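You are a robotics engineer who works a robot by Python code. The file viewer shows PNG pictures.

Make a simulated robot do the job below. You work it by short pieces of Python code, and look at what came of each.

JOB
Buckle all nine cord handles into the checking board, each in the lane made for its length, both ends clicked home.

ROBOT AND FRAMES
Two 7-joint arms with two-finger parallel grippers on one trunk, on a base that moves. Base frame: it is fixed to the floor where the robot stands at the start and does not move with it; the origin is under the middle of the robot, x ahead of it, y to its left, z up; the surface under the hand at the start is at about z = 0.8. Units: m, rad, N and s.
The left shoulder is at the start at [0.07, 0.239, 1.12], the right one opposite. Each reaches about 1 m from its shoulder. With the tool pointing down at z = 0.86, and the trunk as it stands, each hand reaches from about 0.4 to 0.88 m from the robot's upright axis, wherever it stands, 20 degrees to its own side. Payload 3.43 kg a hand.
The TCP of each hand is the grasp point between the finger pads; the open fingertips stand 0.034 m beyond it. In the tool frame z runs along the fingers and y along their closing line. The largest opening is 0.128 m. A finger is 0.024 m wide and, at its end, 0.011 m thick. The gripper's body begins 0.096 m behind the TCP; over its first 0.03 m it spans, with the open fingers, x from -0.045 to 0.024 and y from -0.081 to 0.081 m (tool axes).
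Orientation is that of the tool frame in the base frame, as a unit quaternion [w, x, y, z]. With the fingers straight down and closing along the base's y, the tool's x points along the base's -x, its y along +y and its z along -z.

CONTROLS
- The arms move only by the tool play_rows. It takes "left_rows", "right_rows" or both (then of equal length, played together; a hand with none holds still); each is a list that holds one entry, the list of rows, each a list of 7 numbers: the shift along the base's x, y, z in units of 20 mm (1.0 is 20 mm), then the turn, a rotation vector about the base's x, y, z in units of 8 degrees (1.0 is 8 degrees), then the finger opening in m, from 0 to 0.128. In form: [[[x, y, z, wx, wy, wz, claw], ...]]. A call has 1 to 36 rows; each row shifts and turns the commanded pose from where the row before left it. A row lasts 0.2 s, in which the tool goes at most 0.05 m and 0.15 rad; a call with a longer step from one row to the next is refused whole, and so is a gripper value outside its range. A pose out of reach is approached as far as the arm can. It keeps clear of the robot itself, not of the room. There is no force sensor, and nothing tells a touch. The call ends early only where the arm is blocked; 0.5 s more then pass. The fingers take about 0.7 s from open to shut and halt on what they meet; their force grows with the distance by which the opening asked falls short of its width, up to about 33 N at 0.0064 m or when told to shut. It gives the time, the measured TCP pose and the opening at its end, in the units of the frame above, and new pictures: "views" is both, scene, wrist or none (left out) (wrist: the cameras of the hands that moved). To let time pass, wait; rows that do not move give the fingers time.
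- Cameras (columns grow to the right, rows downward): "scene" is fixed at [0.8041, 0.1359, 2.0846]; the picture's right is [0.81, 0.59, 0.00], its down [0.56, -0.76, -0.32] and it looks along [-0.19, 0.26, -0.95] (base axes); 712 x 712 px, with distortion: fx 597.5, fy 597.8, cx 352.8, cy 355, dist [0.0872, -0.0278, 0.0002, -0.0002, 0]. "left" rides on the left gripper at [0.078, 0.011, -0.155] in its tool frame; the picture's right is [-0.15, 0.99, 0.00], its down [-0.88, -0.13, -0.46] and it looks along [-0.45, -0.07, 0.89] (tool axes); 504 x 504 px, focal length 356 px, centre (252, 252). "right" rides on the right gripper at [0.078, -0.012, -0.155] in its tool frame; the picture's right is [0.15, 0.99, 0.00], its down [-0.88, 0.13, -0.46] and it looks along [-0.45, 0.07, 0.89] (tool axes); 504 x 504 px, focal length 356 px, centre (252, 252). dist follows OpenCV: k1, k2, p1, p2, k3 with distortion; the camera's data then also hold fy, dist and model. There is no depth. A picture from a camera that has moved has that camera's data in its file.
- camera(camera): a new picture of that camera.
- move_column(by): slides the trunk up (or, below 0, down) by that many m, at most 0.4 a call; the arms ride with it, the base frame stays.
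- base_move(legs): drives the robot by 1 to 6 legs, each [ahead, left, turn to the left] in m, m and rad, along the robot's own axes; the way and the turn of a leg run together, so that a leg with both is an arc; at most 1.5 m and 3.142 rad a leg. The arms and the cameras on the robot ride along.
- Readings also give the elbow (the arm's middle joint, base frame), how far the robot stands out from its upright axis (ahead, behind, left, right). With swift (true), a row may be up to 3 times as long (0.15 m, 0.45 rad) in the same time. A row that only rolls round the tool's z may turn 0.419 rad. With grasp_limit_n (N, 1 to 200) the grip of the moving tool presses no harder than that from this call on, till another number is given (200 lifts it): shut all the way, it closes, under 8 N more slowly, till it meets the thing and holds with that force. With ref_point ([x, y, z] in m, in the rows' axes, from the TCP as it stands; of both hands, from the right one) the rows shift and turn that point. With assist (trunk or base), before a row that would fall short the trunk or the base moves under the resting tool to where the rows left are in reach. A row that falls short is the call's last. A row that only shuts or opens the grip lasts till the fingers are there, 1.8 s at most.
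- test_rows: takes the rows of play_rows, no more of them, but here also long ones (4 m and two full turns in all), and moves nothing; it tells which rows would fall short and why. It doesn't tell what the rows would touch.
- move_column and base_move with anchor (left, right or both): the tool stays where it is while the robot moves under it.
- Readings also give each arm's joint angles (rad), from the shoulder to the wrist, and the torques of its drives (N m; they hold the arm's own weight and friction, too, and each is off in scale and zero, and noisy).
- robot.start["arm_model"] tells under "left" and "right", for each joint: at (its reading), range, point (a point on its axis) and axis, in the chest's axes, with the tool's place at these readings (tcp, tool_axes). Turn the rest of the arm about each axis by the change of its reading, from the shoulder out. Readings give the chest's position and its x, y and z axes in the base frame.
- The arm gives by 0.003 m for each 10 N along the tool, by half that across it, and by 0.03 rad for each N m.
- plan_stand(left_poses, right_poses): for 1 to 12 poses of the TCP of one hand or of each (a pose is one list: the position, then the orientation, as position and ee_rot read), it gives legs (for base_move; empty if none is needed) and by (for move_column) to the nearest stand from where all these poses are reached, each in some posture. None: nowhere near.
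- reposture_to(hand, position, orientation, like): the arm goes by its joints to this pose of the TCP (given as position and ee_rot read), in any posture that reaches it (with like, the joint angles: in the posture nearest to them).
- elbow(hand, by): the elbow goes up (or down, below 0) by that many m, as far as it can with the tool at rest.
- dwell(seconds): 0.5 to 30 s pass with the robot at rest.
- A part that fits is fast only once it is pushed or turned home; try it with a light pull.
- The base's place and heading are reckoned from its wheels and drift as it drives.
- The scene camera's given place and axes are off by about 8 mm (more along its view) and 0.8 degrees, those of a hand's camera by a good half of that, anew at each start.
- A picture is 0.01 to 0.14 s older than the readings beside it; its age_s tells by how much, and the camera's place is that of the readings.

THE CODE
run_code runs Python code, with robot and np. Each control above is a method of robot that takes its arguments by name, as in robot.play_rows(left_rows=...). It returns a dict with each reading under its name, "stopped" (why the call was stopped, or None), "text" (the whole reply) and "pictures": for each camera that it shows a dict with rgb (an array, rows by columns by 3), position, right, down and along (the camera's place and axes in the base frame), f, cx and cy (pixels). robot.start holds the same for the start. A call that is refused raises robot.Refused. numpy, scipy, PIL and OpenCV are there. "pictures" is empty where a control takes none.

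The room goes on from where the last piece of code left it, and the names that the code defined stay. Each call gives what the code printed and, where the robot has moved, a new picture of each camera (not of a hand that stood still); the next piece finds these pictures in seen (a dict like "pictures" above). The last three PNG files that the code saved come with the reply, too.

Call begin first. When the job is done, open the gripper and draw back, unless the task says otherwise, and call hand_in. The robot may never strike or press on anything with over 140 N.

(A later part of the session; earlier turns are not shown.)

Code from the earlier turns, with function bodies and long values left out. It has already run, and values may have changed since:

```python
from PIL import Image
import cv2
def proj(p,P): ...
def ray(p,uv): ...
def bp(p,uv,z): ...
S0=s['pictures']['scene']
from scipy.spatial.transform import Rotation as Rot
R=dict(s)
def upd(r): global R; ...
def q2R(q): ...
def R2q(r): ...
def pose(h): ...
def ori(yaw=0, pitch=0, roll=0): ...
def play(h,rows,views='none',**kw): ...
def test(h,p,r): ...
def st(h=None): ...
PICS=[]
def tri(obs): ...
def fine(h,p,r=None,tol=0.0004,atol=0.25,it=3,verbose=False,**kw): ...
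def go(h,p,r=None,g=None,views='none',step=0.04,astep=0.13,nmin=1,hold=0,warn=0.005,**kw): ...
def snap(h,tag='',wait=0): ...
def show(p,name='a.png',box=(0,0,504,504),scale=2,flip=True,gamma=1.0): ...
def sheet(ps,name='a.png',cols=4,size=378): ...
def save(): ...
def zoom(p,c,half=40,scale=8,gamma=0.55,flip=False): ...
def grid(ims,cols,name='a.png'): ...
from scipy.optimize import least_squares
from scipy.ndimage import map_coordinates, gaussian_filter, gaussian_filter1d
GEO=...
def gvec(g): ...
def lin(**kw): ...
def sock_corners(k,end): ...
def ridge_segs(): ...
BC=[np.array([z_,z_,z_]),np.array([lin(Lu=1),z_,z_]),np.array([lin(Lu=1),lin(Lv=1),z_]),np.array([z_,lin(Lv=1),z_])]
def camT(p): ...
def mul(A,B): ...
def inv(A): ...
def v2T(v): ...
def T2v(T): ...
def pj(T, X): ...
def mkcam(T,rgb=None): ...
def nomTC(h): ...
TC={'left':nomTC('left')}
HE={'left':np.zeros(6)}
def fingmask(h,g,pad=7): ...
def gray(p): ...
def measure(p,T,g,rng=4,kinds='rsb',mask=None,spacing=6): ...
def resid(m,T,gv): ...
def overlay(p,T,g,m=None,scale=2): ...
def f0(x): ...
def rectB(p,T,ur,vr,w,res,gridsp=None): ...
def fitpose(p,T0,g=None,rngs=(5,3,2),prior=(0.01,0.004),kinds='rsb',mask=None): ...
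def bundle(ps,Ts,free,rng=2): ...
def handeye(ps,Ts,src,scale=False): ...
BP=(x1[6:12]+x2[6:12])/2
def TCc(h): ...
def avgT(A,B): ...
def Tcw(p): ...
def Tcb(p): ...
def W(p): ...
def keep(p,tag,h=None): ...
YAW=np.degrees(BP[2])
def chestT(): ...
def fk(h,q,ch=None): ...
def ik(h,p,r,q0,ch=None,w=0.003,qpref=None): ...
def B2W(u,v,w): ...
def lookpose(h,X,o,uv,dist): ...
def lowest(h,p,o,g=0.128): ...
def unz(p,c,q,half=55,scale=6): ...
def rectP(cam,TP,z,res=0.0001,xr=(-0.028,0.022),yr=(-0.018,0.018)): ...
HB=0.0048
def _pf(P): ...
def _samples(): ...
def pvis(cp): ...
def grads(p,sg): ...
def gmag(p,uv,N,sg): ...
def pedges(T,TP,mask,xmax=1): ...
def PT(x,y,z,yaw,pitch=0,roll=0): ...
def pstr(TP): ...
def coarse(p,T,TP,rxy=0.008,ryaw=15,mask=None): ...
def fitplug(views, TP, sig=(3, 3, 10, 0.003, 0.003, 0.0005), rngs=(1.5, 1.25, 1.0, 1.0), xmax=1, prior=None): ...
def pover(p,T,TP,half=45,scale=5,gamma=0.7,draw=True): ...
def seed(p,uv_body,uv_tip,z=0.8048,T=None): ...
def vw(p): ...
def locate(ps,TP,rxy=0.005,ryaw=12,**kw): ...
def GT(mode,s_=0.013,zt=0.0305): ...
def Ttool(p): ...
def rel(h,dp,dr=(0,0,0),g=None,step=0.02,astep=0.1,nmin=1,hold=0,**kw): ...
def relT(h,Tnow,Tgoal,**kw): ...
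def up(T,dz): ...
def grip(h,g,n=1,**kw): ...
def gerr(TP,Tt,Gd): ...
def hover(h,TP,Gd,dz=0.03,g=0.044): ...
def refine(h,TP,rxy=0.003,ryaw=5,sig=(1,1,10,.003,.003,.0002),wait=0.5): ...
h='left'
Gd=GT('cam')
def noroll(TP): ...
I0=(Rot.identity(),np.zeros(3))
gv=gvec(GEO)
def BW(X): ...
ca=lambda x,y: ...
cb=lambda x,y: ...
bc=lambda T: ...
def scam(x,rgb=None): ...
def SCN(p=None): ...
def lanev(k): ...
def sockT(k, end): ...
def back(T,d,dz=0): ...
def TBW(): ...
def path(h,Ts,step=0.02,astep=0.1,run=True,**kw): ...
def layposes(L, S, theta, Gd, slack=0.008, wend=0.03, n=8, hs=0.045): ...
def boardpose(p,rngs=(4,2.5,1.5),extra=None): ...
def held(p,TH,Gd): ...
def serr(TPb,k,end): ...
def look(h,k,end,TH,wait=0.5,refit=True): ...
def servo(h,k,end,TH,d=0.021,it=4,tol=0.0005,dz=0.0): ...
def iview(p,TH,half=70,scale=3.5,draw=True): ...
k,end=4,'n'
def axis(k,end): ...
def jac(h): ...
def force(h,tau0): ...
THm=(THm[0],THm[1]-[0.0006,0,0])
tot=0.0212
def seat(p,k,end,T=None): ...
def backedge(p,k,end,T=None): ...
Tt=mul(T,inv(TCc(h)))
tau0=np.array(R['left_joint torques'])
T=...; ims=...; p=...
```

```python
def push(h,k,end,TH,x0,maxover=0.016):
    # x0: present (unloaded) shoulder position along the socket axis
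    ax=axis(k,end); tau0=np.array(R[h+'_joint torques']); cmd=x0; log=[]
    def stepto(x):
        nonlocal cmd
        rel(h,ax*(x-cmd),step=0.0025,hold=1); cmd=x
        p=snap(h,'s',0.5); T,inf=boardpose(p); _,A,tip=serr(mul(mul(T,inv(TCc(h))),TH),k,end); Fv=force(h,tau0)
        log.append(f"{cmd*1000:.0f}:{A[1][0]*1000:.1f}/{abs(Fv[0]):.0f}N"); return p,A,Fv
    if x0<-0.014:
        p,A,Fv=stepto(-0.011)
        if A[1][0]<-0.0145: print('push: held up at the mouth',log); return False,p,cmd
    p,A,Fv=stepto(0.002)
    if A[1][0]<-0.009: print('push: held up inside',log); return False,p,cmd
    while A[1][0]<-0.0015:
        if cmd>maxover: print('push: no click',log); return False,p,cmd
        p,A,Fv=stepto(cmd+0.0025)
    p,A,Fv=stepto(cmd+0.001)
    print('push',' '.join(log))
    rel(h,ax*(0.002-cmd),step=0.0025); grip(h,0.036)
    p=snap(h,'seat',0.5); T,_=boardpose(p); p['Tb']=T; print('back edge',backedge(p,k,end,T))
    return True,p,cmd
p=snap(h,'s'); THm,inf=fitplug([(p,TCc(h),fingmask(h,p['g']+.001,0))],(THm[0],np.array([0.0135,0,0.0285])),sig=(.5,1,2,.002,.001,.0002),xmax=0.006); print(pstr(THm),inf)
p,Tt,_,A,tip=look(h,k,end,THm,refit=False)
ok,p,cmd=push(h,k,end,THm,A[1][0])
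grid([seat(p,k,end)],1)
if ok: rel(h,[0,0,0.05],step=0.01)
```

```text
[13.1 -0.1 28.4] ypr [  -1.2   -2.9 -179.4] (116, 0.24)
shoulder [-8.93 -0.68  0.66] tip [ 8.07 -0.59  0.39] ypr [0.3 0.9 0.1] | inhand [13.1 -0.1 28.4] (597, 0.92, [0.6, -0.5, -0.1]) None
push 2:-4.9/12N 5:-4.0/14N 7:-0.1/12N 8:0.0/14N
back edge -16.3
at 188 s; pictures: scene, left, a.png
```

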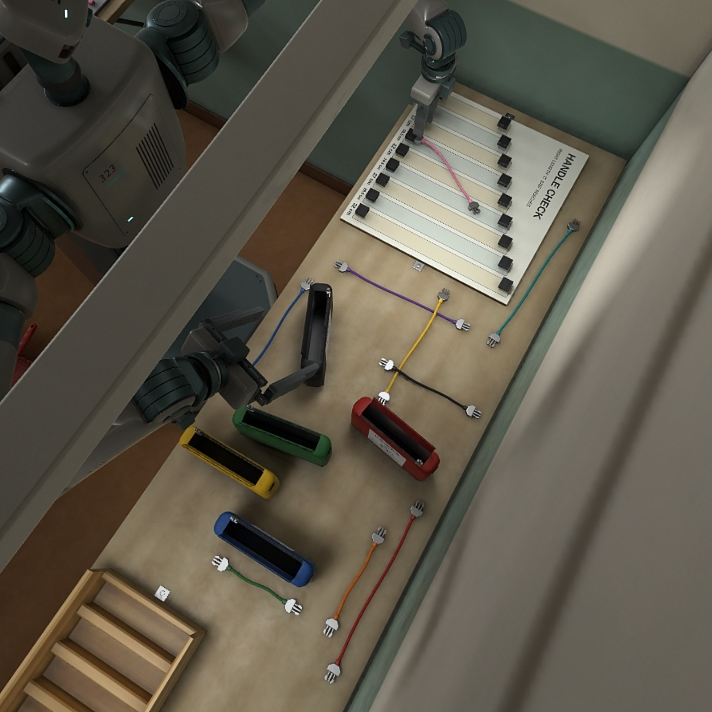

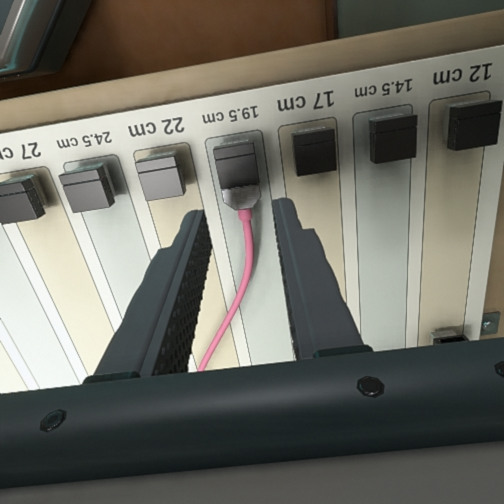

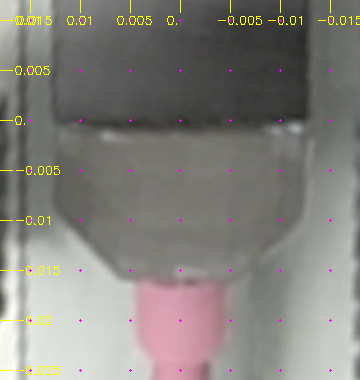

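```python
def tamp(h,k,end,mode,inplace=False):
    Gt=GT(mode,0.0325,0.0295); Tg=mul(sockT(k,end),inv(Gt)); ax=axis(k,end)
    if not inplace:
        Tw=mul(TBW(),Tg); go(h,Tw[1]+[0,0,0.02],Tw[0],g=0.036,step=0.02)
    p=snap(h,'t',0.5); T,_=boardpose(p)
    relT(h,mul(TBW(),mul(T,inv(TCc(h)))),mul(TBW(),Tg),step=0.006)
    grip(h,0.0105); tau0=np.array(R[h+'_joint torques'])
    rel(h,ax*0.0135,step=0.003,hold=1); upd(robot.dwell(seconds=0.5)); Fv=force(h,tau0)
    rel(h,-ax*0.0135,step=0.004); grip(h,0.034)
    p=snap(h,'seat',0.5); T,_=boardpose(p); p['Tb']=T; print('tamp',Fv,'back edge',backedge(p,k,end,T))
    rel(h,[0,0,0.05],step=0.012)
    return p
p=tamp(h,4,'n','cam'); im1=seat(p,4,'n')
sp_=snap('scene'); X=bp(SCN(sp_),np.array([475,208.]),0.82); print(X,mul(inv(TBW()),(Rot.identity(),X))[1])
go(h,[X[0]-0.03,X[1]+0.02,0.93],ori(YAW-25),g=0.07)
p=snap(h,'f',0.5); print(proj(W(p),X))
grid([im1],1)
```

```text
tamp [-13.5   0.6  -5.1] back edge -15.95
[0.587  0.9745 0.82  ] [0.2726 0.1856 0.0078]
[237.1135 228.7617]
at 199 s; pictures: scene, left, a.png
```

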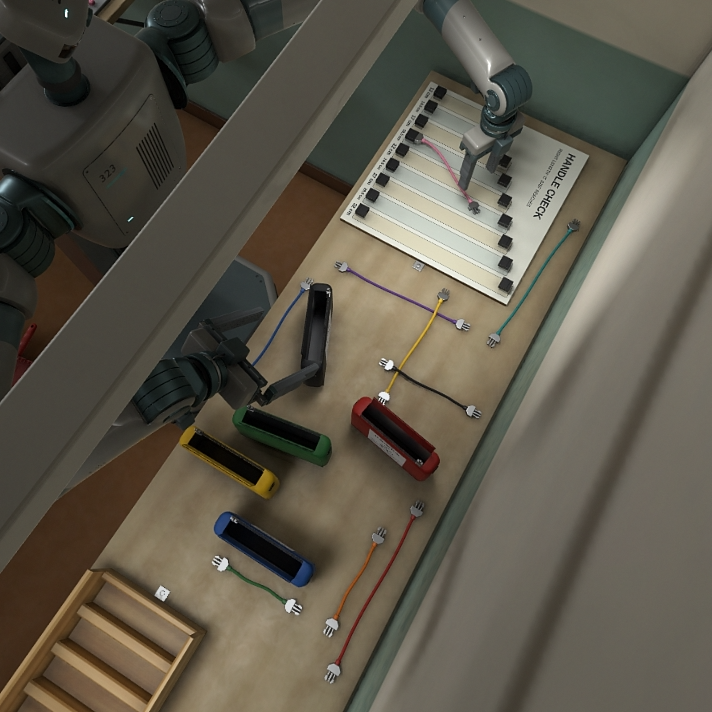

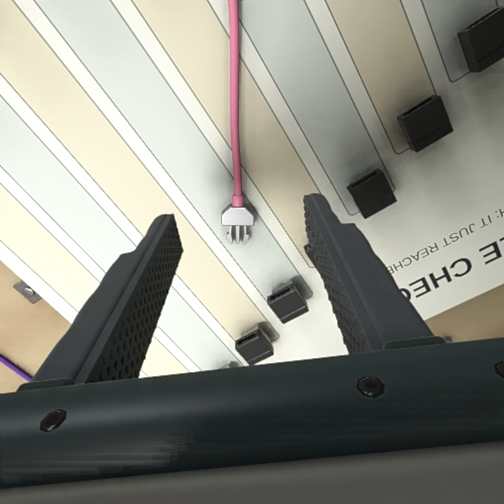

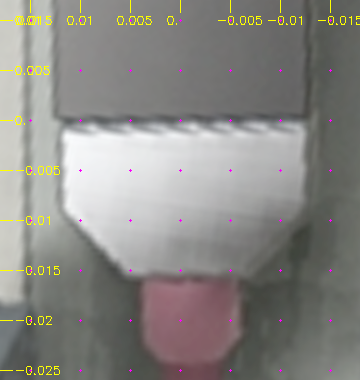

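```python
_Tcw0=Tcw
def Tcw(p): return p['Tw'] if 'Tw' in p else _Tcw0(p)
def Tcb(p): return mul(inv(v2T(BP)),_Tcw0(p))
def onb(p):
    T,inf=boardpose(p)
    if inf[0]>200 and inf[1]>0.7: p['Tw']=mul(TBW(),T)
    else: print('weak board fit',inf)
    return p
def pick(h,TP,mode,board,g=0.040,s_=0.0138,zt=0.0298,close=True):
    global Gd
    Gd=GT(mode,s_,zt); TP=noroll(TP); z0=TP[1][2]; pit=TP[0].as_euler('ZYX',degrees=True)[1]; ims=[]
    def fix(TQ): return PT(TQ[1][0],TQ[1][1],z0,TQ[0].as_euler('ZYX',degrees=True)[0],pit)
    if not hover(h,TP,Gd,0.028,g): return None,ims
    for dz in (0.012,0.0,None,None,None):
        p=snap(h,'g',0.5)
        if board: onb(p)
        TQ,inf=locate([p],TP,0.003 if dz==0.012 else 0.0015,5 if dz==0.012 else 2.5,sig=(.5,.5,10,.003,.003,.0001))
        moved=np.linalg.norm(TQ[1]-TP[1]); TP=fix(TQ); e,ea=gerr(TP,Ttool(p),Gd)
        if dz==0.012: ims.append(pover(p,Tcw(p),TQ,45,3))
        if inf[1]>0.4 or (dz!=0.012 and moved>0.0025): print('pick: doubtful fit',inf,moved); ims.append(pover(p,Tcw(p),TQ,45,3)); return None,ims
        if dz is None and abs(e[0])<0.55 and abs(e[1])<0.8 and abs(e[2])<0.9 and abs(ea[2])<1.5: break
        relT(h,Ttool(p),up(mul(TP,inv(Gd)),dz or 0),step=0.006,hold=1)
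    else: print('pick: not converged',e,ea)
    print('pick',pstr(TP),e,ea,inf); ims.append(pover(p,Tcw(p),TQ,45,3))
    TH0=mul(inv(Ttool(p)),TP)
    if not close: return TH0,ims
    w=grip(h,0.0); p=snap(h,'held',0.5)
    TH0=(TH0[0],TH0[1]*[1,0,1])
    TH,inf=fitplug([(p,TCc(h),fingmask(h,p['g']+.001,0))],TH0,sig=(.5,.7,2,.002,.001,.0002)); print('held',w,gerr(TH,I0,Gd),inf)
    ims.append(pover(p,TCc(h),TH,45,3))
    return TH,ims
ZB=BP[5]
onb(p); TP,inf=locate([p],seed(p,(238,216),(240,243),ZB+HB),sig=(1,1,10,.003,.003,.0002)); print(pstr(TP),inf)
TP=PT(TP[1][0],TP[1][1],ZB+HB,TP[0].as_euler('ZYX',degrees=True)[0],0)
TH,ims=pick(h,TP,'away',True); grid(ims,3)
```

```text
[583.8 976.  817. ] ypr [-27.8  -0.2   0.2] (220, 0.14)
pick [583.9 975.9 817. ] ypr [-27.1   0.    0. ] [-0.01 -0.42 -0.32] [ 0.2 -0.1 -0.3] (209, 0.3)
held 0.0251 (array([ 0.25, -0.21, -0.37]), array([ 0.3, -0.7,  0.8])) (183, 0.34)
at 207 s; pictures: scene, left, a.png
```

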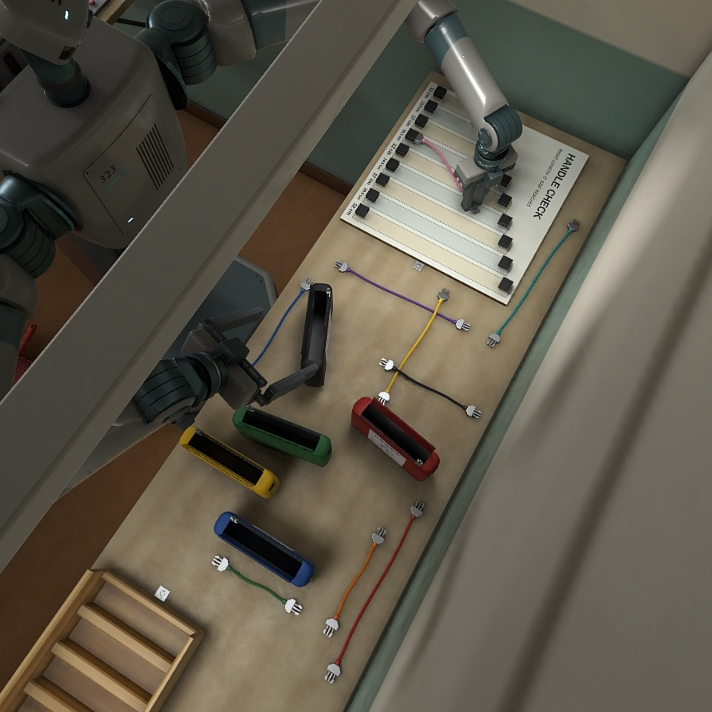

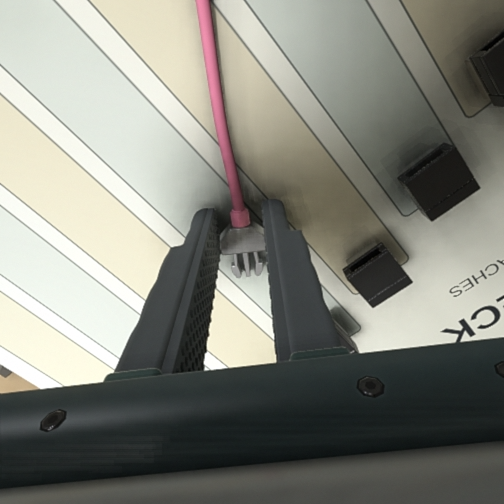

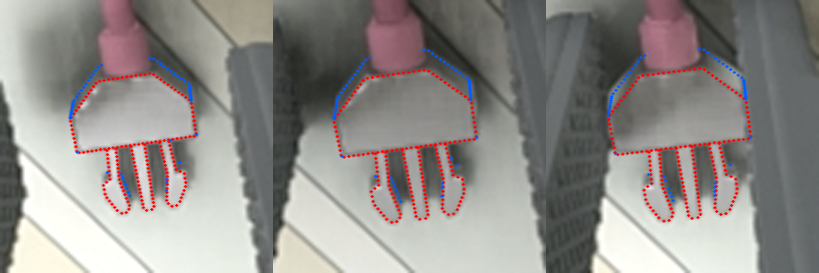

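```python
def bring(h,k,end,TH,d=0.028,lift=0.016):
    Tg=mul(TBW(),mul(back(sockT(k,end),d),inv(TH)))
    p0,r0=pose(h)
    path(h,[(r0,p0+[0,0,lift]),(Tg[0],Tg[1]+[0,0,0.003]),Tg],step=0.012,astep=0.08)
k,end=4,'f'
bring(h,k,end,TH)
p,Tt,THm=servo(h,k,end,TH)
grid([iview(p,THm,60,3),iview(p,THm,60,3,draw=False)],2)
```

```text
shoulder [-26.59   0.88   0.57] tip [-9.61  0.23  0.86] ypr [-2.2 -1.   0.1] | inhand [-13.6   0.   29.4] (482, 0.95, [0.5, 1.1, -0.9]) (161, 0.28)
shoulder [-21.64  -0.62   0.47] tip [-4.64 -0.56  0.57] ypr [ 0.2 -0.3 -0. ] | inhand [-13.7   0.1  29.4] (470, 0.97, [0.5, 0.3, -0.2]) (166, 0.28)
shoulder [-20.59  -0.07  -0.13] tip [-3.59 -0.06 -0.26] ypr [ 0.   0.4 -0.3] | inhand [-13.7   0.1  29.4] (473, 0.97, [-0.1, 0.4, 0.4]) (165, 0.23)
at 212 s; pictures: scene, left, a.png
```

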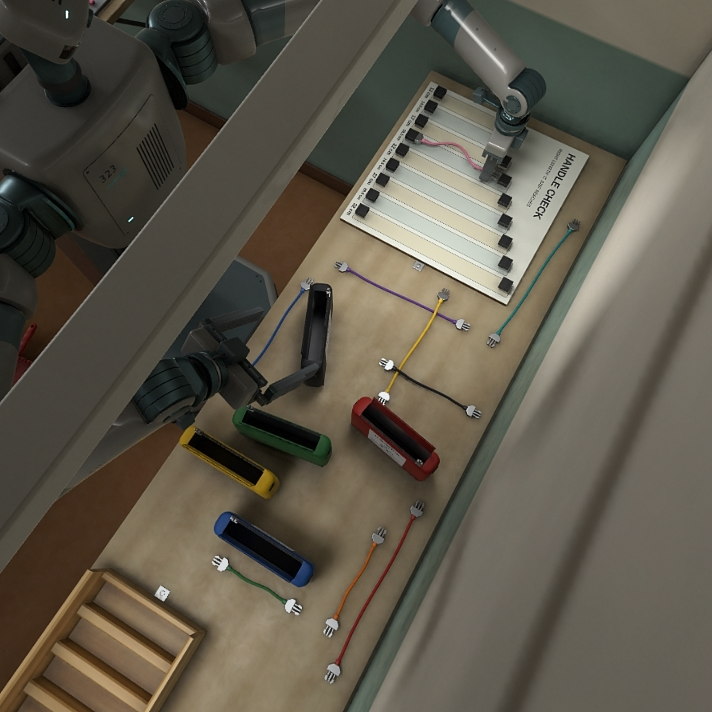

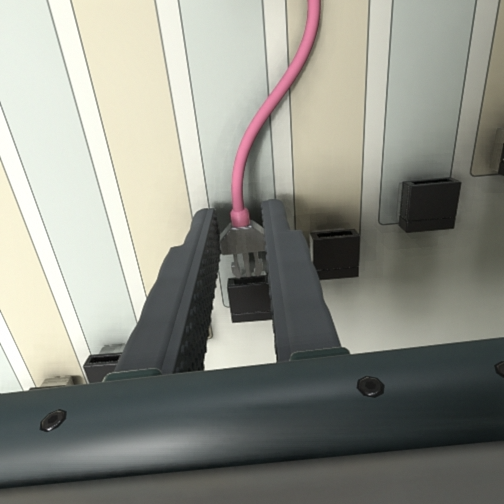

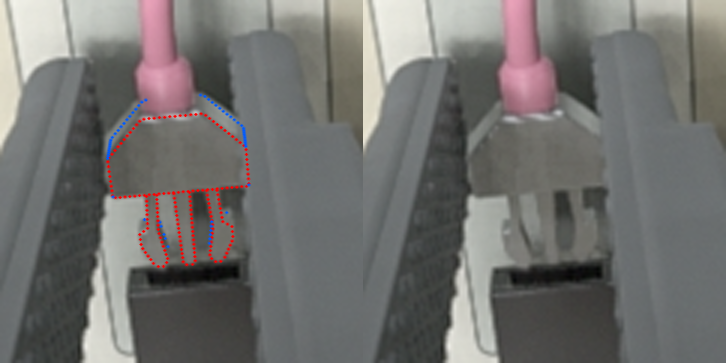

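```python
def xnow(p,TH,k,end): return serr(mul(mul(p['Tb'],inv(TCc(p['hand']))),TH),k,end)[1][1][0]
def finish(h,k,end,mode,THm,p):
    ok,p1,cmd=push(h,k,end,THm,xnow(p,THm,k,end))
    if not ok: return False,[cv2.resize(iview(p1,THm,45,4,False),(360,380))]
    ims=[seat(p1,k,end,p1['Tb'])]
    p2=tamp(h,k,end,mode,True)
    return True,ims+[seat(p2,k,end,p2['Tb'])]
ok,ims=finish(h,4,'f','away',THm,p); grid(ims,2)
```

```text
push -11:-12.9/2N 2:-4.8/11N 5:-0.6/10N 6:-0.3/10N
back edge -17.5
tamp [15.1 -0.9  4.1] back edge -16.75
at 229 s; pictures: scene, left, a.png
```

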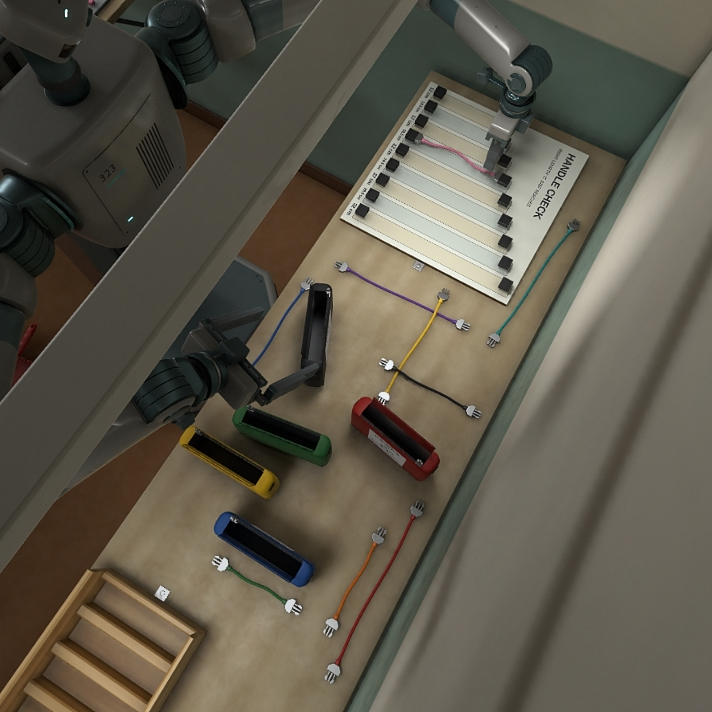

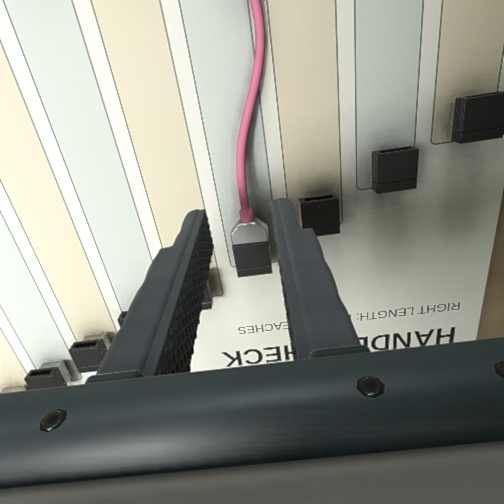

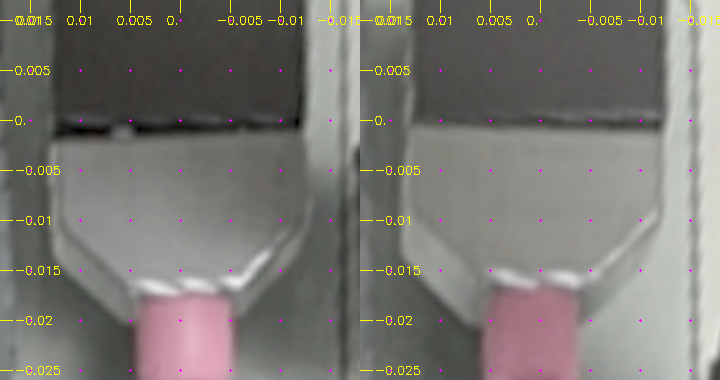

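```python
go('left',[0.36,1.10,1.0],ori(YAW),g=0.05)
CR=[]
poses=[([0.50,0.62,1.12],ori(90,15)),([0.50,0.66,1.08],ori(130,5)),([0.50,0.68,1.08],ori(50,0)),([0.48,0.68,1.10],ori(6,0)),([0.55,0.72,1.08],ori(80,35)),([0.45,0.66,1.10],ori(165,0))]
for i,(p,o) in enumerate(poses):
    t=test('right',p,o)
    if not t.startswith('every'): print(i,t); continue
    go('right',p,o)
    CR.append(snap('right',f'calR{i}',0.5))
    print(i,R['right_position'],R['right_elbow'],R['right_joint angles'])
grid([overlay(p,Tcb(p),GEO,scale=1) for p in CR],3)
```

```text
0 [0.5006, 0.6172, 1.1195] [0.4925, 0.217, 1.3186] [1.838, 0.152, -1.503, 1.681, 1.824, -1.386, 0.086]
1 [0.4988, 0.6604, 1.0796] [0.4875, 0.3042, 1.2924] [1.787, -0.049, -1.534, 1.44, 1.834, -1.546, -0.667]
2 [0.4998, 0.681, 1.0802] [0.4676, 0.3407, 1.3332] [1.902, -0.141, -1.682, 1.354, 1.923, -1.492, 0.693]
3 [0.481, 0.6798, 1.099] [0.4532, 0.3388, 1.3671] [1.99, -0.145, -1.726, 1.403, 2.014, -1.44, 1.48]
4 [0.5509, 0.7206, 1.0807] [0.4961, 0.2485, 1.2804] [1.761, 0.082, -1.609, 1.578, 1.623, -0.956, 0.241]
5 [0.4486, 0.6594, 1.1014] [0.4743, 0.3172, 1.327] [1.88, -0.087, -1.546, 1.55, 1.876, -1.573, -1.136]
at 249 s; pictures: scene, right, left, a.png
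```

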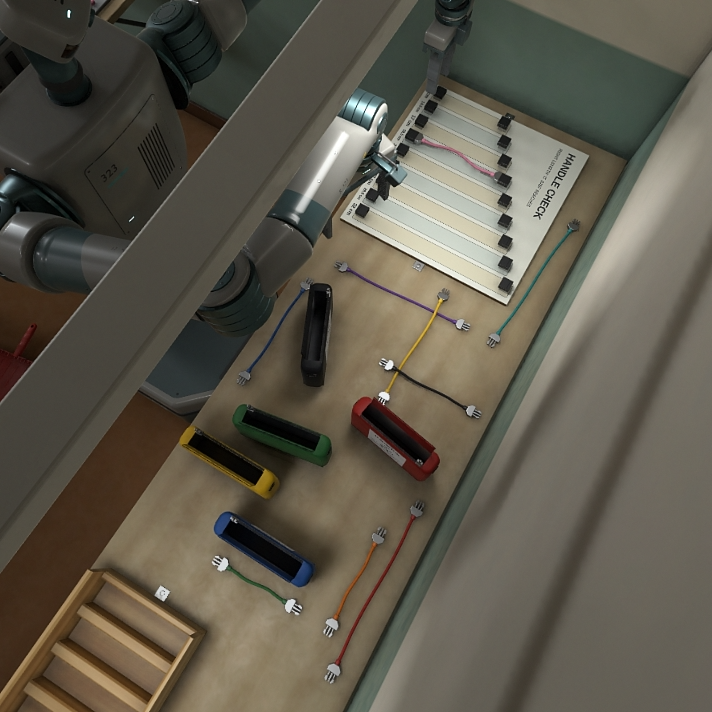

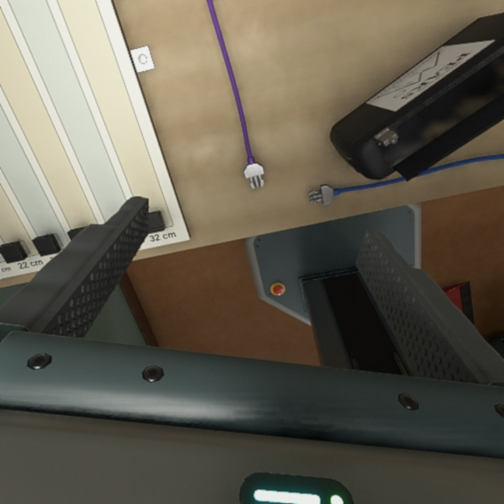

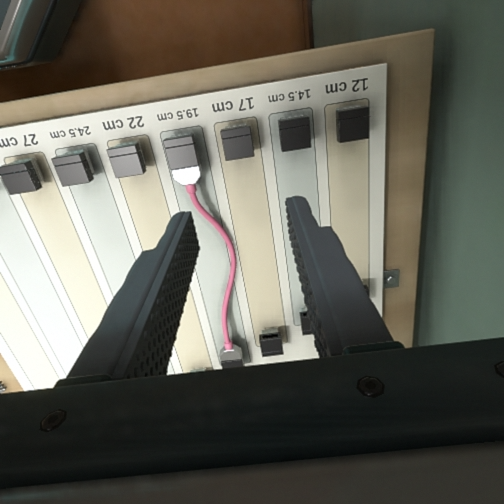

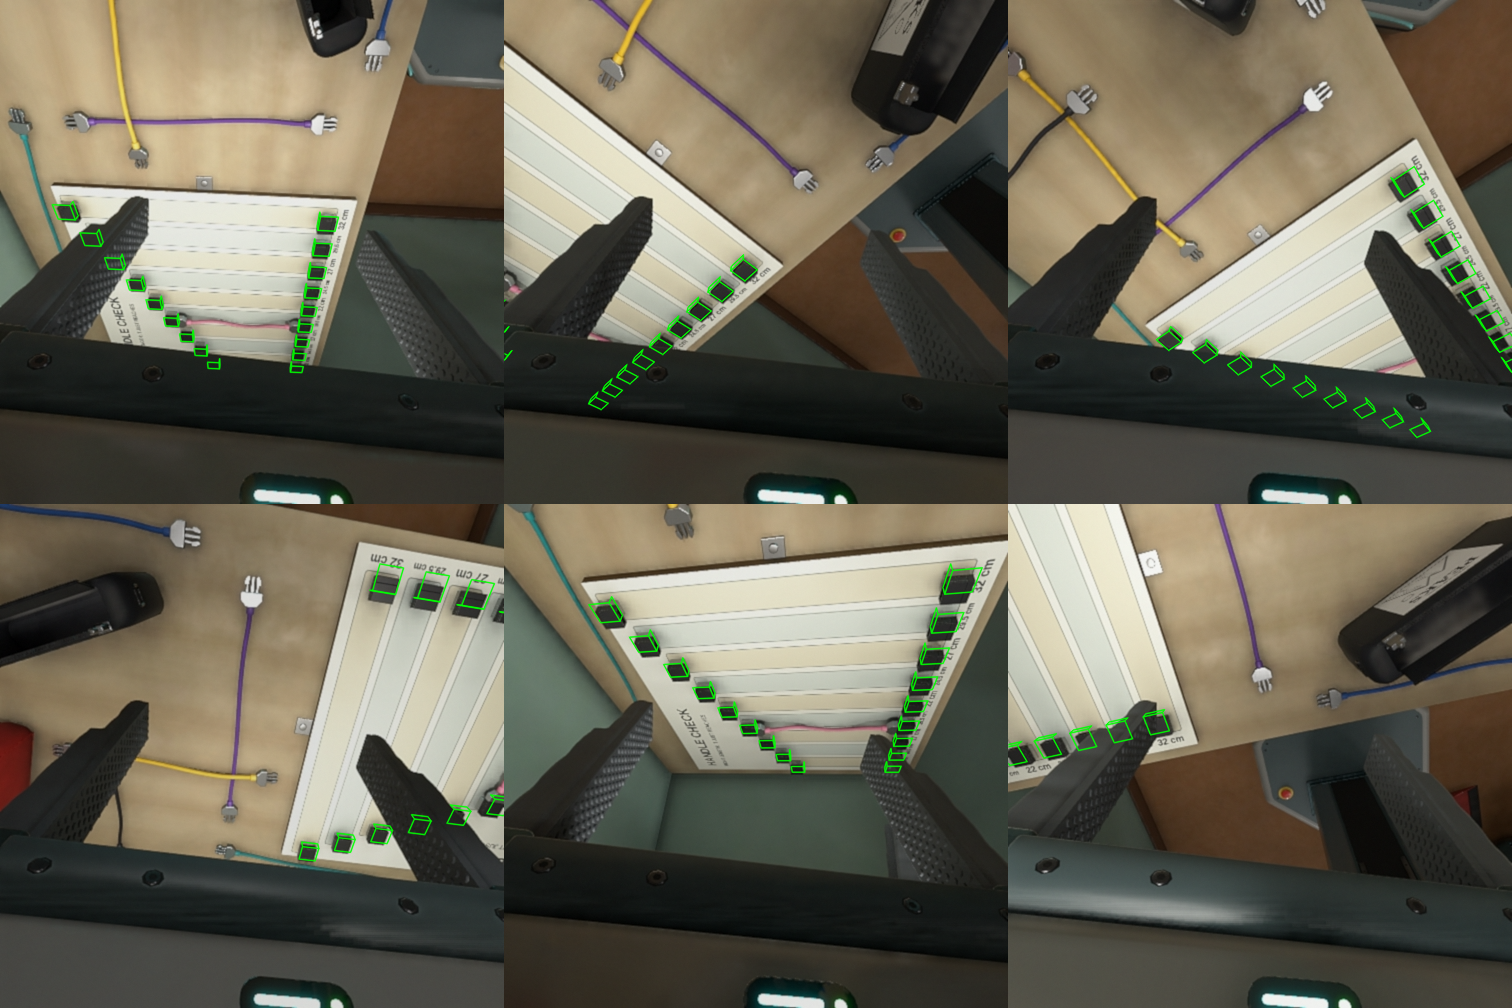

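```python
TC['right']=nomTC('right')
mc={0:[(0,(355,200)),(1,(52,186))],1:[(0,(278,263))],2:[(0,(408,140)),(1,(139,324))],3:[(0,(359,39)),(1,(283,349))],4:[(1,(81,78))],5:[(0,(189,239))]}
def f(x):
    out=[]
    for i,l in mc.items():
        T=mul(inv(v2T(BP+np.r_[0,0,0,x[6:9]])),mul(camT(CR[i]),v2T(x[:6])))
        for c,uv in l: out+=list(pj(T,BC[c]@gv)[0]-uv)
    return np.r_[out,x[:3]/0.01,x[3:6]/0.005,x[6:]/0.004]
o=least_squares(f,np.zeros(9),x_scale=.01,loss='soft_l1'); print(o.x,np.round(o.fun,1))
TsR=[]
for p in CR:
    T0=mul(inv(v2T(BP+np.r_[0,0,0,o.x[6:9]])),mul(camT(p),v2T(o.x[:6])))
    T,m,x=fitpose(p,T0,rngs=(3,2,1.5),prior=(0.005,0.002)); TsR.append(T); r=resid(m,T,gv); print(len(r),np.mean(abs(r)<.5).round(2),x)
HE['right']=o.x[:6]
xa,ra=handeye(CR,TsR,'cam'); xb,rb=handeye(CR,TsR,'tcp'); print(xa,xb,BP,sep='\n'); print(ra.round(2))
HE['right']=(xa[:6]+xb[:6])/2
for sg in(-1,1): print([pj(TCc('right'),[x,sg*.064,.034])[0] for x in(.012,-.012)])
grid([zoom(CR[4],(145,215),30,6),zoom(CR[4],(365,250),30,6)],2)
```

```text
[ 0.0089  0.0028 -0.0046 -0.0027 -0.0001 -0.0123  0.0001  0.0018 -0.0034] [ 0.9 -0.4  0.2 -0.8 -0.1  0.9  0.7 -0.4  1.3  0.3 -0.3  0.6 -0.7  0.  -0.8  0.4 -0.8 -0.8  0.9  0.3 -0.5 -0.5 -0.  -2.5  0.   0.4 -0.9]
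1008 0.89 [-0.0049  0.0036 -0.0007 -0.002  -0.0042  0.0052]
703 0.98 [-0.0084  0.0003  0.0002 -0.0014 -0.0066  0.0085]
787 0.99 [-0.0073  0.005   0.0013  0.0014 -0.0037  0.0064]
868 0.99 [-0.0079  0.0042  0.0004  0.0002 -0.005   0.006 ]
1590 0.91 [-0.0068  0.0048  0.0003 -0.001  -0.0065  0.0049]
420 0.99 [-0.0039 -0.0064 -0.0033 -0.0004 -0.0041  0.0102]
[ 0.0036 -0.0029  0.0052 -0.0025 -0.0014 -0.0114 -0.0013 -0.0006  0.0955  0.3382  0.7631  0.8155 -0.    ]
[ 0.0035  0.0007 -0.0017 -0.0031 -0.0029 -0.0095 -0.001  -0.0027  0.1033  0.3383  0.762   0.8123 -0.    ]
[0.     0.     0.1085 0.3361 0.7604 0.8122]
[[ 0.13  0.03 -0.06 -0.68 -0.11 -2.15]
 [-0.04 -0.08  0.1  -1.11  0.72  2.11]
 [-0.21 -0.17  0.04  1.   -0.81 -1.03]
 [-0.2   0.13  0.01  0.53 -0.41 -0.68]
 [ 0.09  0.21 -0.05 -0.96  0.5  -0.79]
 [-0.27  0.19  0.09  1.22  0.1   2.54]]
[array([149.8035, 195.1478]), array([149.1718, 232.9217])]
[array([365.0668, 224.8523]), array([354.1446, 259.7864])]
at 249 s; pictures: a.png
```

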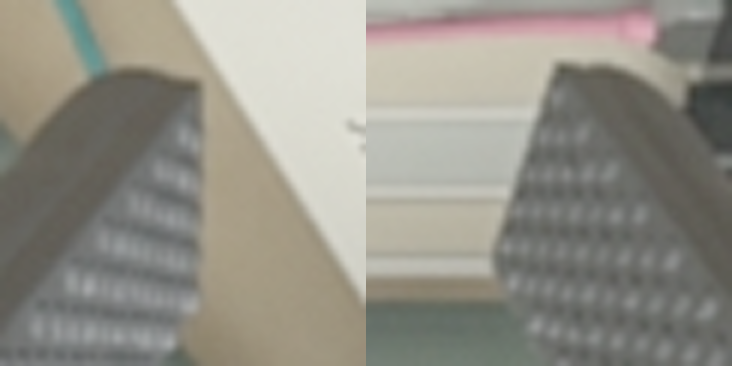

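```python
# effective pad corners from the calibrated left camera
lc=np.array([(167,184),(203,291),(876,85),(875,201)],float); lc=np.c_[(lc[:,0]+200+.5)/3-.5,(lc[:,1]+480+.5)/3-.5]
def corners(a): return np.array([[a[0],-a[2],a[3]],[a[1],-a[2],a[3]],[a[0],a[2],a[3]],[a[1],a[2],a[3]]])
oc=least_squares(lambda a:np.r_[(pj(TCc('left'),corners(a))-lc).ravel(),(a[2]-.064)*2000],[.012,-.012,.064,.034],x_scale=.001); print(oc.x,oc.fun)
rc=np.array([(148.4,197.9),(147.8,236.3),(366.4,230.1),(355.6,262.6)])
msR=[measure(p,T,GEO,1.5) for p,T in zip(CR,TsR)]
def f(x):
    out=[(pj(mul(TC['right'],v2T(x[:6])),corners(oc.x))-rc).ravel()/0.5,x[6:12]/np.array([.002,.002,.002,.002,.002,.002])]
    for i,(p,m) in enumerate(zip(CR,msR)):
        A=avgT(camT(p),mul((p['rot'],p['tcp']),TC['right'])); d=x[12+6*i:18+6*i]
        T=mul(inv(v2T(BP+x[6:12])),mul(mul(A,v2T(x[:6])),v2T(d)))
        out+=[np.clip(resid(m,T,gv),-3,3)[::4]/0.6,d/np.array([.0012]*3+[.0005]*3)]
    return np.concatenate(out)
x0=np.r_[HE['right'],np.zeros(6+6*len(CR))]
for i,(p,T) in enumerate(zip(CR,TsR)): x0[12+6*i:18+6*i]=T2v(mul(inv(Tcb(p)),T))
o=least_squares(f,x0,x_scale=.001,max_nfev=20); print(o.x[:12],o.fun[:8]*.5,o.x[12:].reshape(-1,6),sep='\n')
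HE['right']=o.x[:6]
SR=[]
for p,o_ in [([0.50,0.40,1.14],ori(YAW)),([0.60,0.33,1.14],ori(YAW,5)),([0.68,0.20,1.13],ori(YAW,5)),([0.60,0.02,1.14],ori(YAW,0)),([0.50,-0.08,1.12],ori(YAW,10)),([0.66,-0.08,1.12],ori(60,10))]:
    t=test('right',p,o_)
    if not t.startswith('every'): print(p,t); continue
    go('right',p,o_); SR.append(snap('right','SR',0.5))
grid([p['rgb'] for p in SR],3)
```

```text
[ 0.012  -0.0104  0.0642  0.0314] [-0.2523 -0.0027 -0.3014 -0.004  -0.7102  0.0857 -0.0835  0.0976  0.301 ]
[ 0.0029  0.0072 -0.003  -0.0045 -0.0041 -0.0106 -0.0001  0.0011 -0.0002  0.0004 -0.0006  0.0002]
[ 0.1264  1.1825 -0.115  -1.6915 -0.1536  0.0978  0.0353  0.2017]
[[-0.0004 -0.0004 -0.0005 -0.      0.0003 -0.0002]
 [ 0.0006  0.0001  0.0002 -0.0001 -0.0002  0.0003]
 [ 0.0001  0.001  -0.      0.0005  0.0002  0.0003]
 [-0.0003 -0.0001  0.      0.      0.0001  0.0001]
 [-0.0002 -0.0003  0.     -0.0001 -0.0001 -0.0008]
 [-0.0001 -0.0001 -0.0003 -0.0001  0.      0.    ]]
at 265 s; pictures: scene, right, a.png
```

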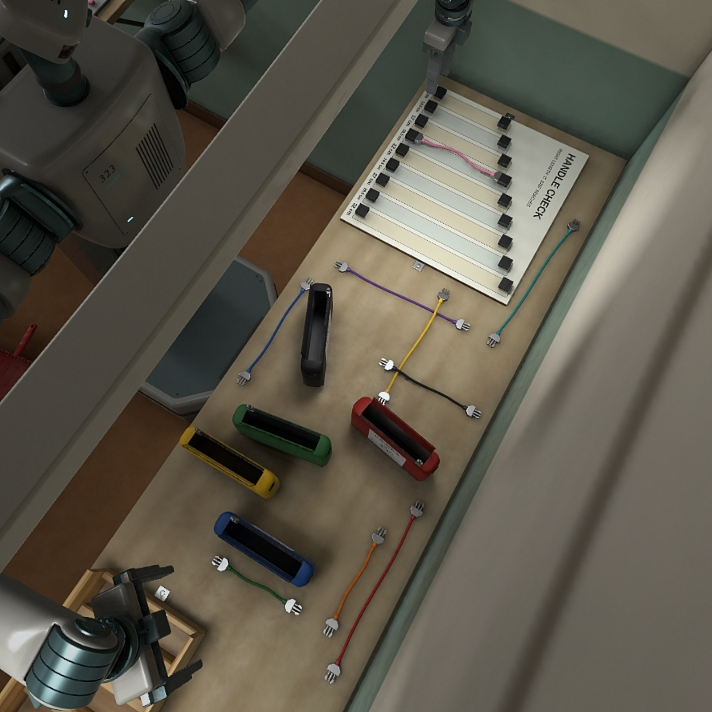

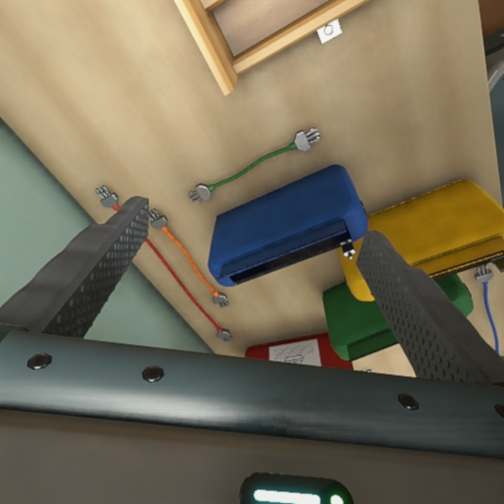

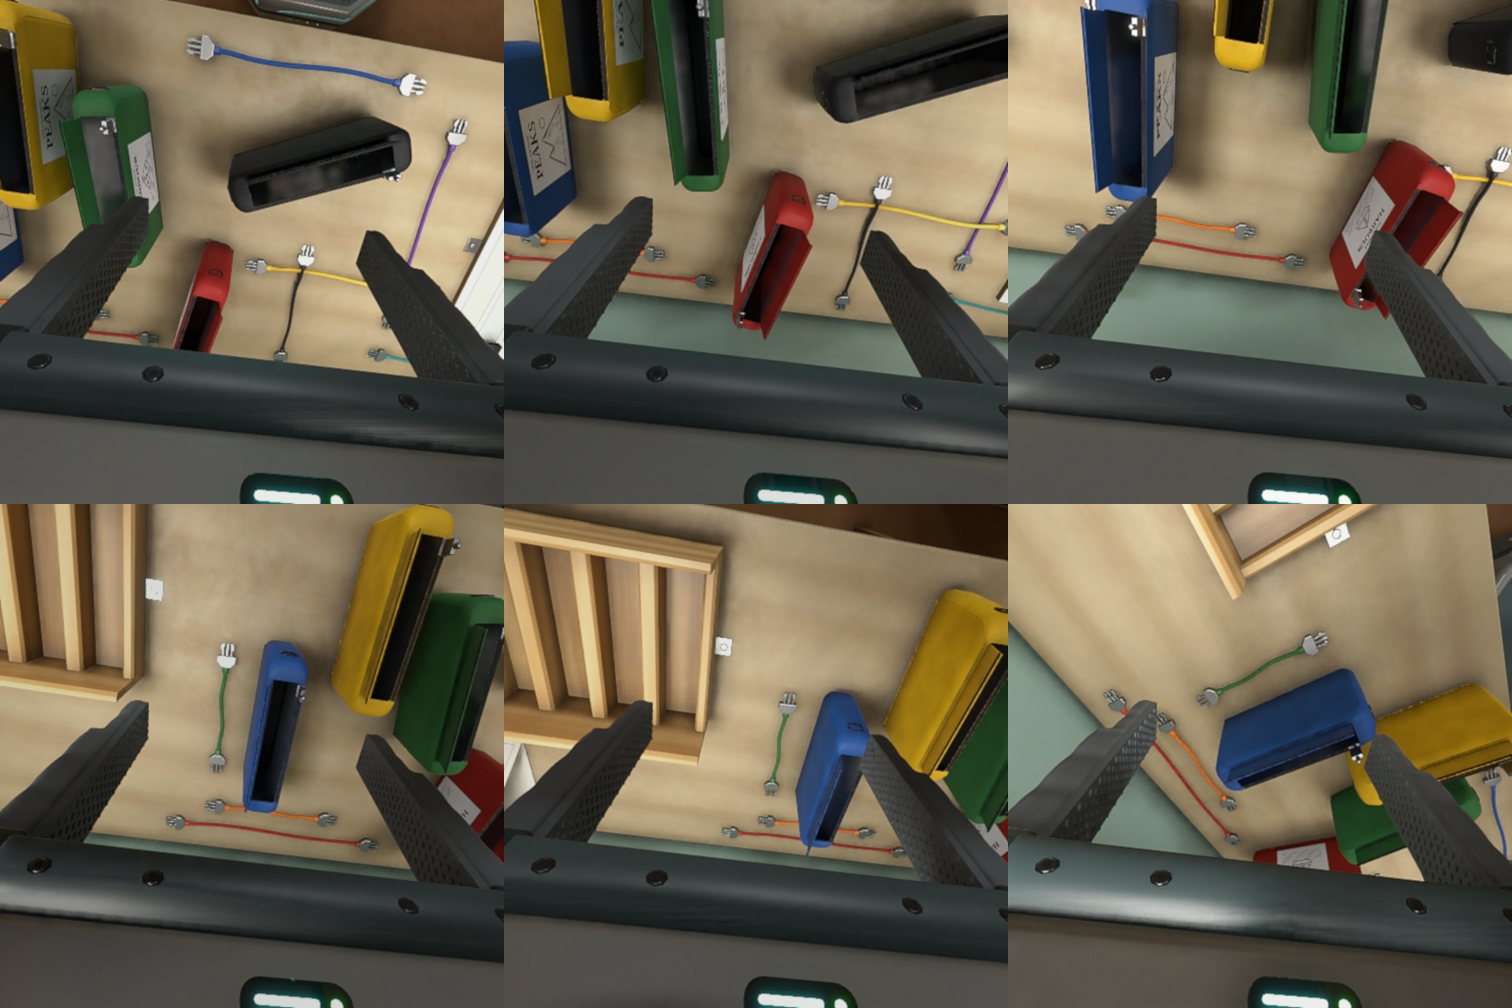

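```python
def free_mask(rgb):
    hsv=cv2.cvtColor(cv2.GaussianBlur(rgb,(3,3),0),cv2.COLOR_RGB2HSV).astype(float); H=hsv[...,0]*2; S_=hsv[...,1]/255; V=hsv[...,2]
    m=((H>25)&(H<52)&(S_>0.2)&(S_<0.55)&(V>60))|((H>95)&(H<165)&(S_>0.08)&(S_<0.3)&(V>60))
    return cv2.morphologyEx(m.astype(np.uint8),cv2.MORPH_OPEN,np.ones((5,5),np.uint8))
xs=np.arange(0.33,0.93,0.004); ys=np.arange(-0.3,0.66,0.004); zs=np.arange(0.83,1.06,0.005)
VX=np.stack(np.meshgrid(xs,ys,zs,indexing='ij'),-1).reshape(-1,3); keepv=np.ones(len(VX),bool)
sv=[p for p in PICS if p['tag'] in('SR','D','side') or p['tag'].startswith('calR')]
cams=[(W(p),fingmask(p['hand'],p['g'],8)) for p in sv]+[(SCN(),None),(SCN(S0),None),(SCN(sp_),None)]
for c,mk in cams:
    fm=free_mask(c['rgb']); n=fm.shape[0]
    if mk is not None: fm[mk>0]=0
    idx=np.where(keepv)[0]; P=VX[idx]; z=(P-c['position'])@c['along']; uv=np.round(proj(c,P)).astype(int)
    ok=(z>0.05)&(uv>=0).all(1)&(uv<n).all(1); keepv[idx[ok][fm[uv[ok,1],uv[ok,0]]>0]]=False
Vx=keepv.reshape(len(xs),len(ys),len(zs)); Hm=0.83+0.005*np.cumprod(Vx,2).sum(2); Hx=np.where(Vx.any(2),zs[len(zs)-1-Vx[...,::-1].argmax(2)],0.8)
import matplotlib; matplotlib.use('Agg'); import matplotlib.pyplot as plt
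plt.figure(figsize=(14,8)); plt.imshow(Hm,origin='lower',extent=[ys[0]-.002,ys[-1]+.002,xs[0]-.002,xs[-1]+.002],cmap='turbo',vmin=0.83,vmax=1.06); plt.gca().invert_xaxis(); plt.colorbar(); plt.xticks(np.arange(-.3,.66,.05)); plt.yticks(np.arange(.35,.93,.05)); plt.grid(alpha=.3); plt.tight_layout(); plt.savefig('a.png',dpi=90); plt.close()
```

```text
Traceback (most recent call last):
  File "code51", line 16, in <module>
    import matplotlib; matplotlib.use('Agg'); import matplotlib.pyplot as plt
    ^^^^^^^^^^^^^^^^^
ModuleNotFoundError: No module named 'matplotlib'
at 265 s; pictures: none, as the robot has not moved
```

```python
def hmap(Hm,name='a.png'):
    im=cv2.applyColorMap(np.clip((Hm-0.83)/0.23*255,0,255).astype(np.uint8),cv2.COLORMAP_TURBO)[::-1,::-1,::-1]
    im=cv2.resize(im,None,fx=5,fy=5,interpolation=cv2.INTER_NEAREST)
    for x in np.arange(.35,.93,.05):
        r=int((xs[-1]+.002-x)/.0008); cv2.line(im,(0,r),(im.shape[1],r),(128,128,128),1); cv2.putText(im,f'{x:.2f}',(2,r),0,.45,(255,255,255),1)
    for y in np.arange(-.25,.66,.05):
        c=int((ys[-1]+.002-y)/.0008); cv2.line(im,(c,0),(c,im.shape[0]),(128,128,128),1); cv2.putText(im,f'{y:.2f}',(c,14),0,.45,(255,255,255),1)
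    Image.fromarray(im).save(name)
hmap(Hm)
for nm,(x,y) in dict(blue=(.69,.07),yellow=(.52,.155),green=(.56,.255),red=(.77,.39),black=(.49,.47)).items(): print(nm,Hm[int((x-.33)/.004)-3:int((x-.33)/.004)+4,int((y+.3)/.004)-8:int((y+.3)/.004)+9].max(0))
```

```text
blue [0.83  0.95  0.965 0.975 0.975 0.97  0.96  0.955 0.95  0.945 0.94  0.935 0.93  0.925 0.915 0.83  0.83 ]
yellow [0.83  0.83  1.065 1.065 1.065 1.065 1.065 1.065 1.065 1.065 1.065 1.015 1.    0.98  0.97  0.955 0.94 ]
green [1.005 1.    0.995 0.985 0.98  0.98  0.975 0.97  0.965 0.955 0.95  0.945 0.94  0.935 0.93  0.91  0.83 ]
red [0.835 1.03  1.03  1.03  1.035 1.04  1.03  1.02  1.01  0.995 0.985 0.975 0.96  0.95  0.935 0.89  0.86 ]
black [0.985 0.985 0.975 0.985 0.985 0.99  0.985 0.98  0.975 0.98  0.98  0.98  0.975 0.985 0.98  0.99  0.985]
at 265 s; pictures: a.png
```

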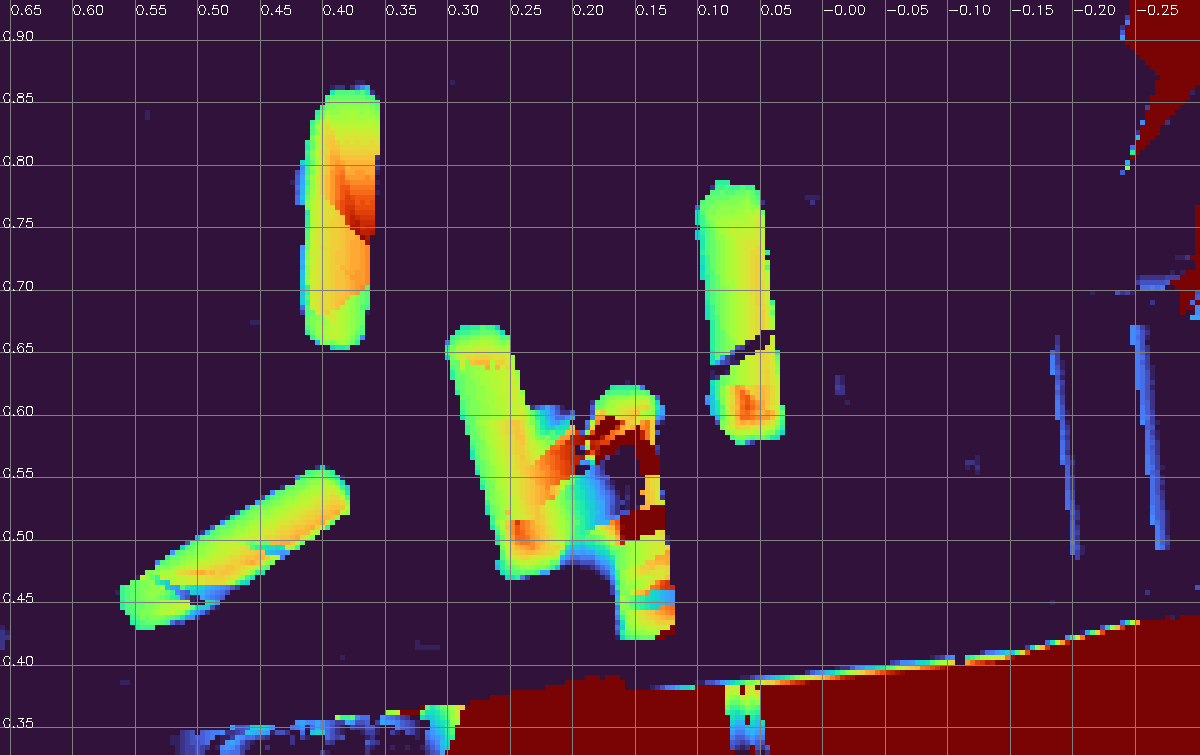

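```python
def WB(X): return TBW()[0].inv().apply(np.array(X)-TBW()[1])
print('rack',tri([(W(SR[3]),(122,193)),(W(SR[4]),(193,260)),(W(SR[5]),(227,94)),(SCN(),(204,631))]))
print('rack front',tri([(W(SR[4]),(219,43)),(SCN(S0),(112,570))]))
go('right',[0.55,0.45,1.15],ori(70,50),step=0.045)
pw=snap('right','wall',0.5)
def paint(c,cols,r0,r1):
    I=c['rgb'].astype(float); g=gaussian_filter(I[...,0]/I[...,1],1); out=[]
    for x in cols:
        d=np.abs(np.gradient(g[r0(x):r1(x),x])); out.append((x,r0(x)+d.argmax()))
    return np.array(out,float)
S1=SCN(S0)
a=paint(S1,range(520,670,15),lambda x:int((x-480)*0.376)-12,lambda x:int((x-480)*0.376)+12)
print(a[[0,-1]]); 
for z in (1.08,1.09,1.10): print(z,WB(bp(S1,a[[0,5,-1]],z))[:,1], WB(bp(S1,np.array([685,77.]),z)))
show(pw,'a.png',scale=2,flip=False)
pl=seen['left'] if 'left' in seen else None
```

```text
rack (array([ 0.6826, -0.1143,  0.8995]), [[3.0, 4.6], [5.7, -3.9], [-2.3, 3.7], [-6.3, 5.6]])
rack front (array([ 0.4538, -0.1464,  0.7873]), [[-0.6, 0.1], [0.2, -0.4]])
code53:8: RuntimeWarning: divide by zero encountered in divide
  I=c['rgb'].astype(float); g=gaussian_filter(I[...,0]/I[...,1],1); out=[]
code53:8: RuntimeWarning: invalid value encountered in divide
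  I=c['rgb'].astype(float); g=gaussian_filter(I[...,0]/I[...,1],1); out=[]
[[520.   6.]
 [655.  64.]]
1.08 [0.4979 0.4994 0.4981] [0.5301 0.497  0.2678]
1.09 [0.4862 0.4876 0.4864] [0.5289 0.4853 0.2778]
1.1 [0.4745 0.4759 0.4747] [0.5276 0.4736 0.2878]
at 269 s; pictures: scene, right, a.png
```

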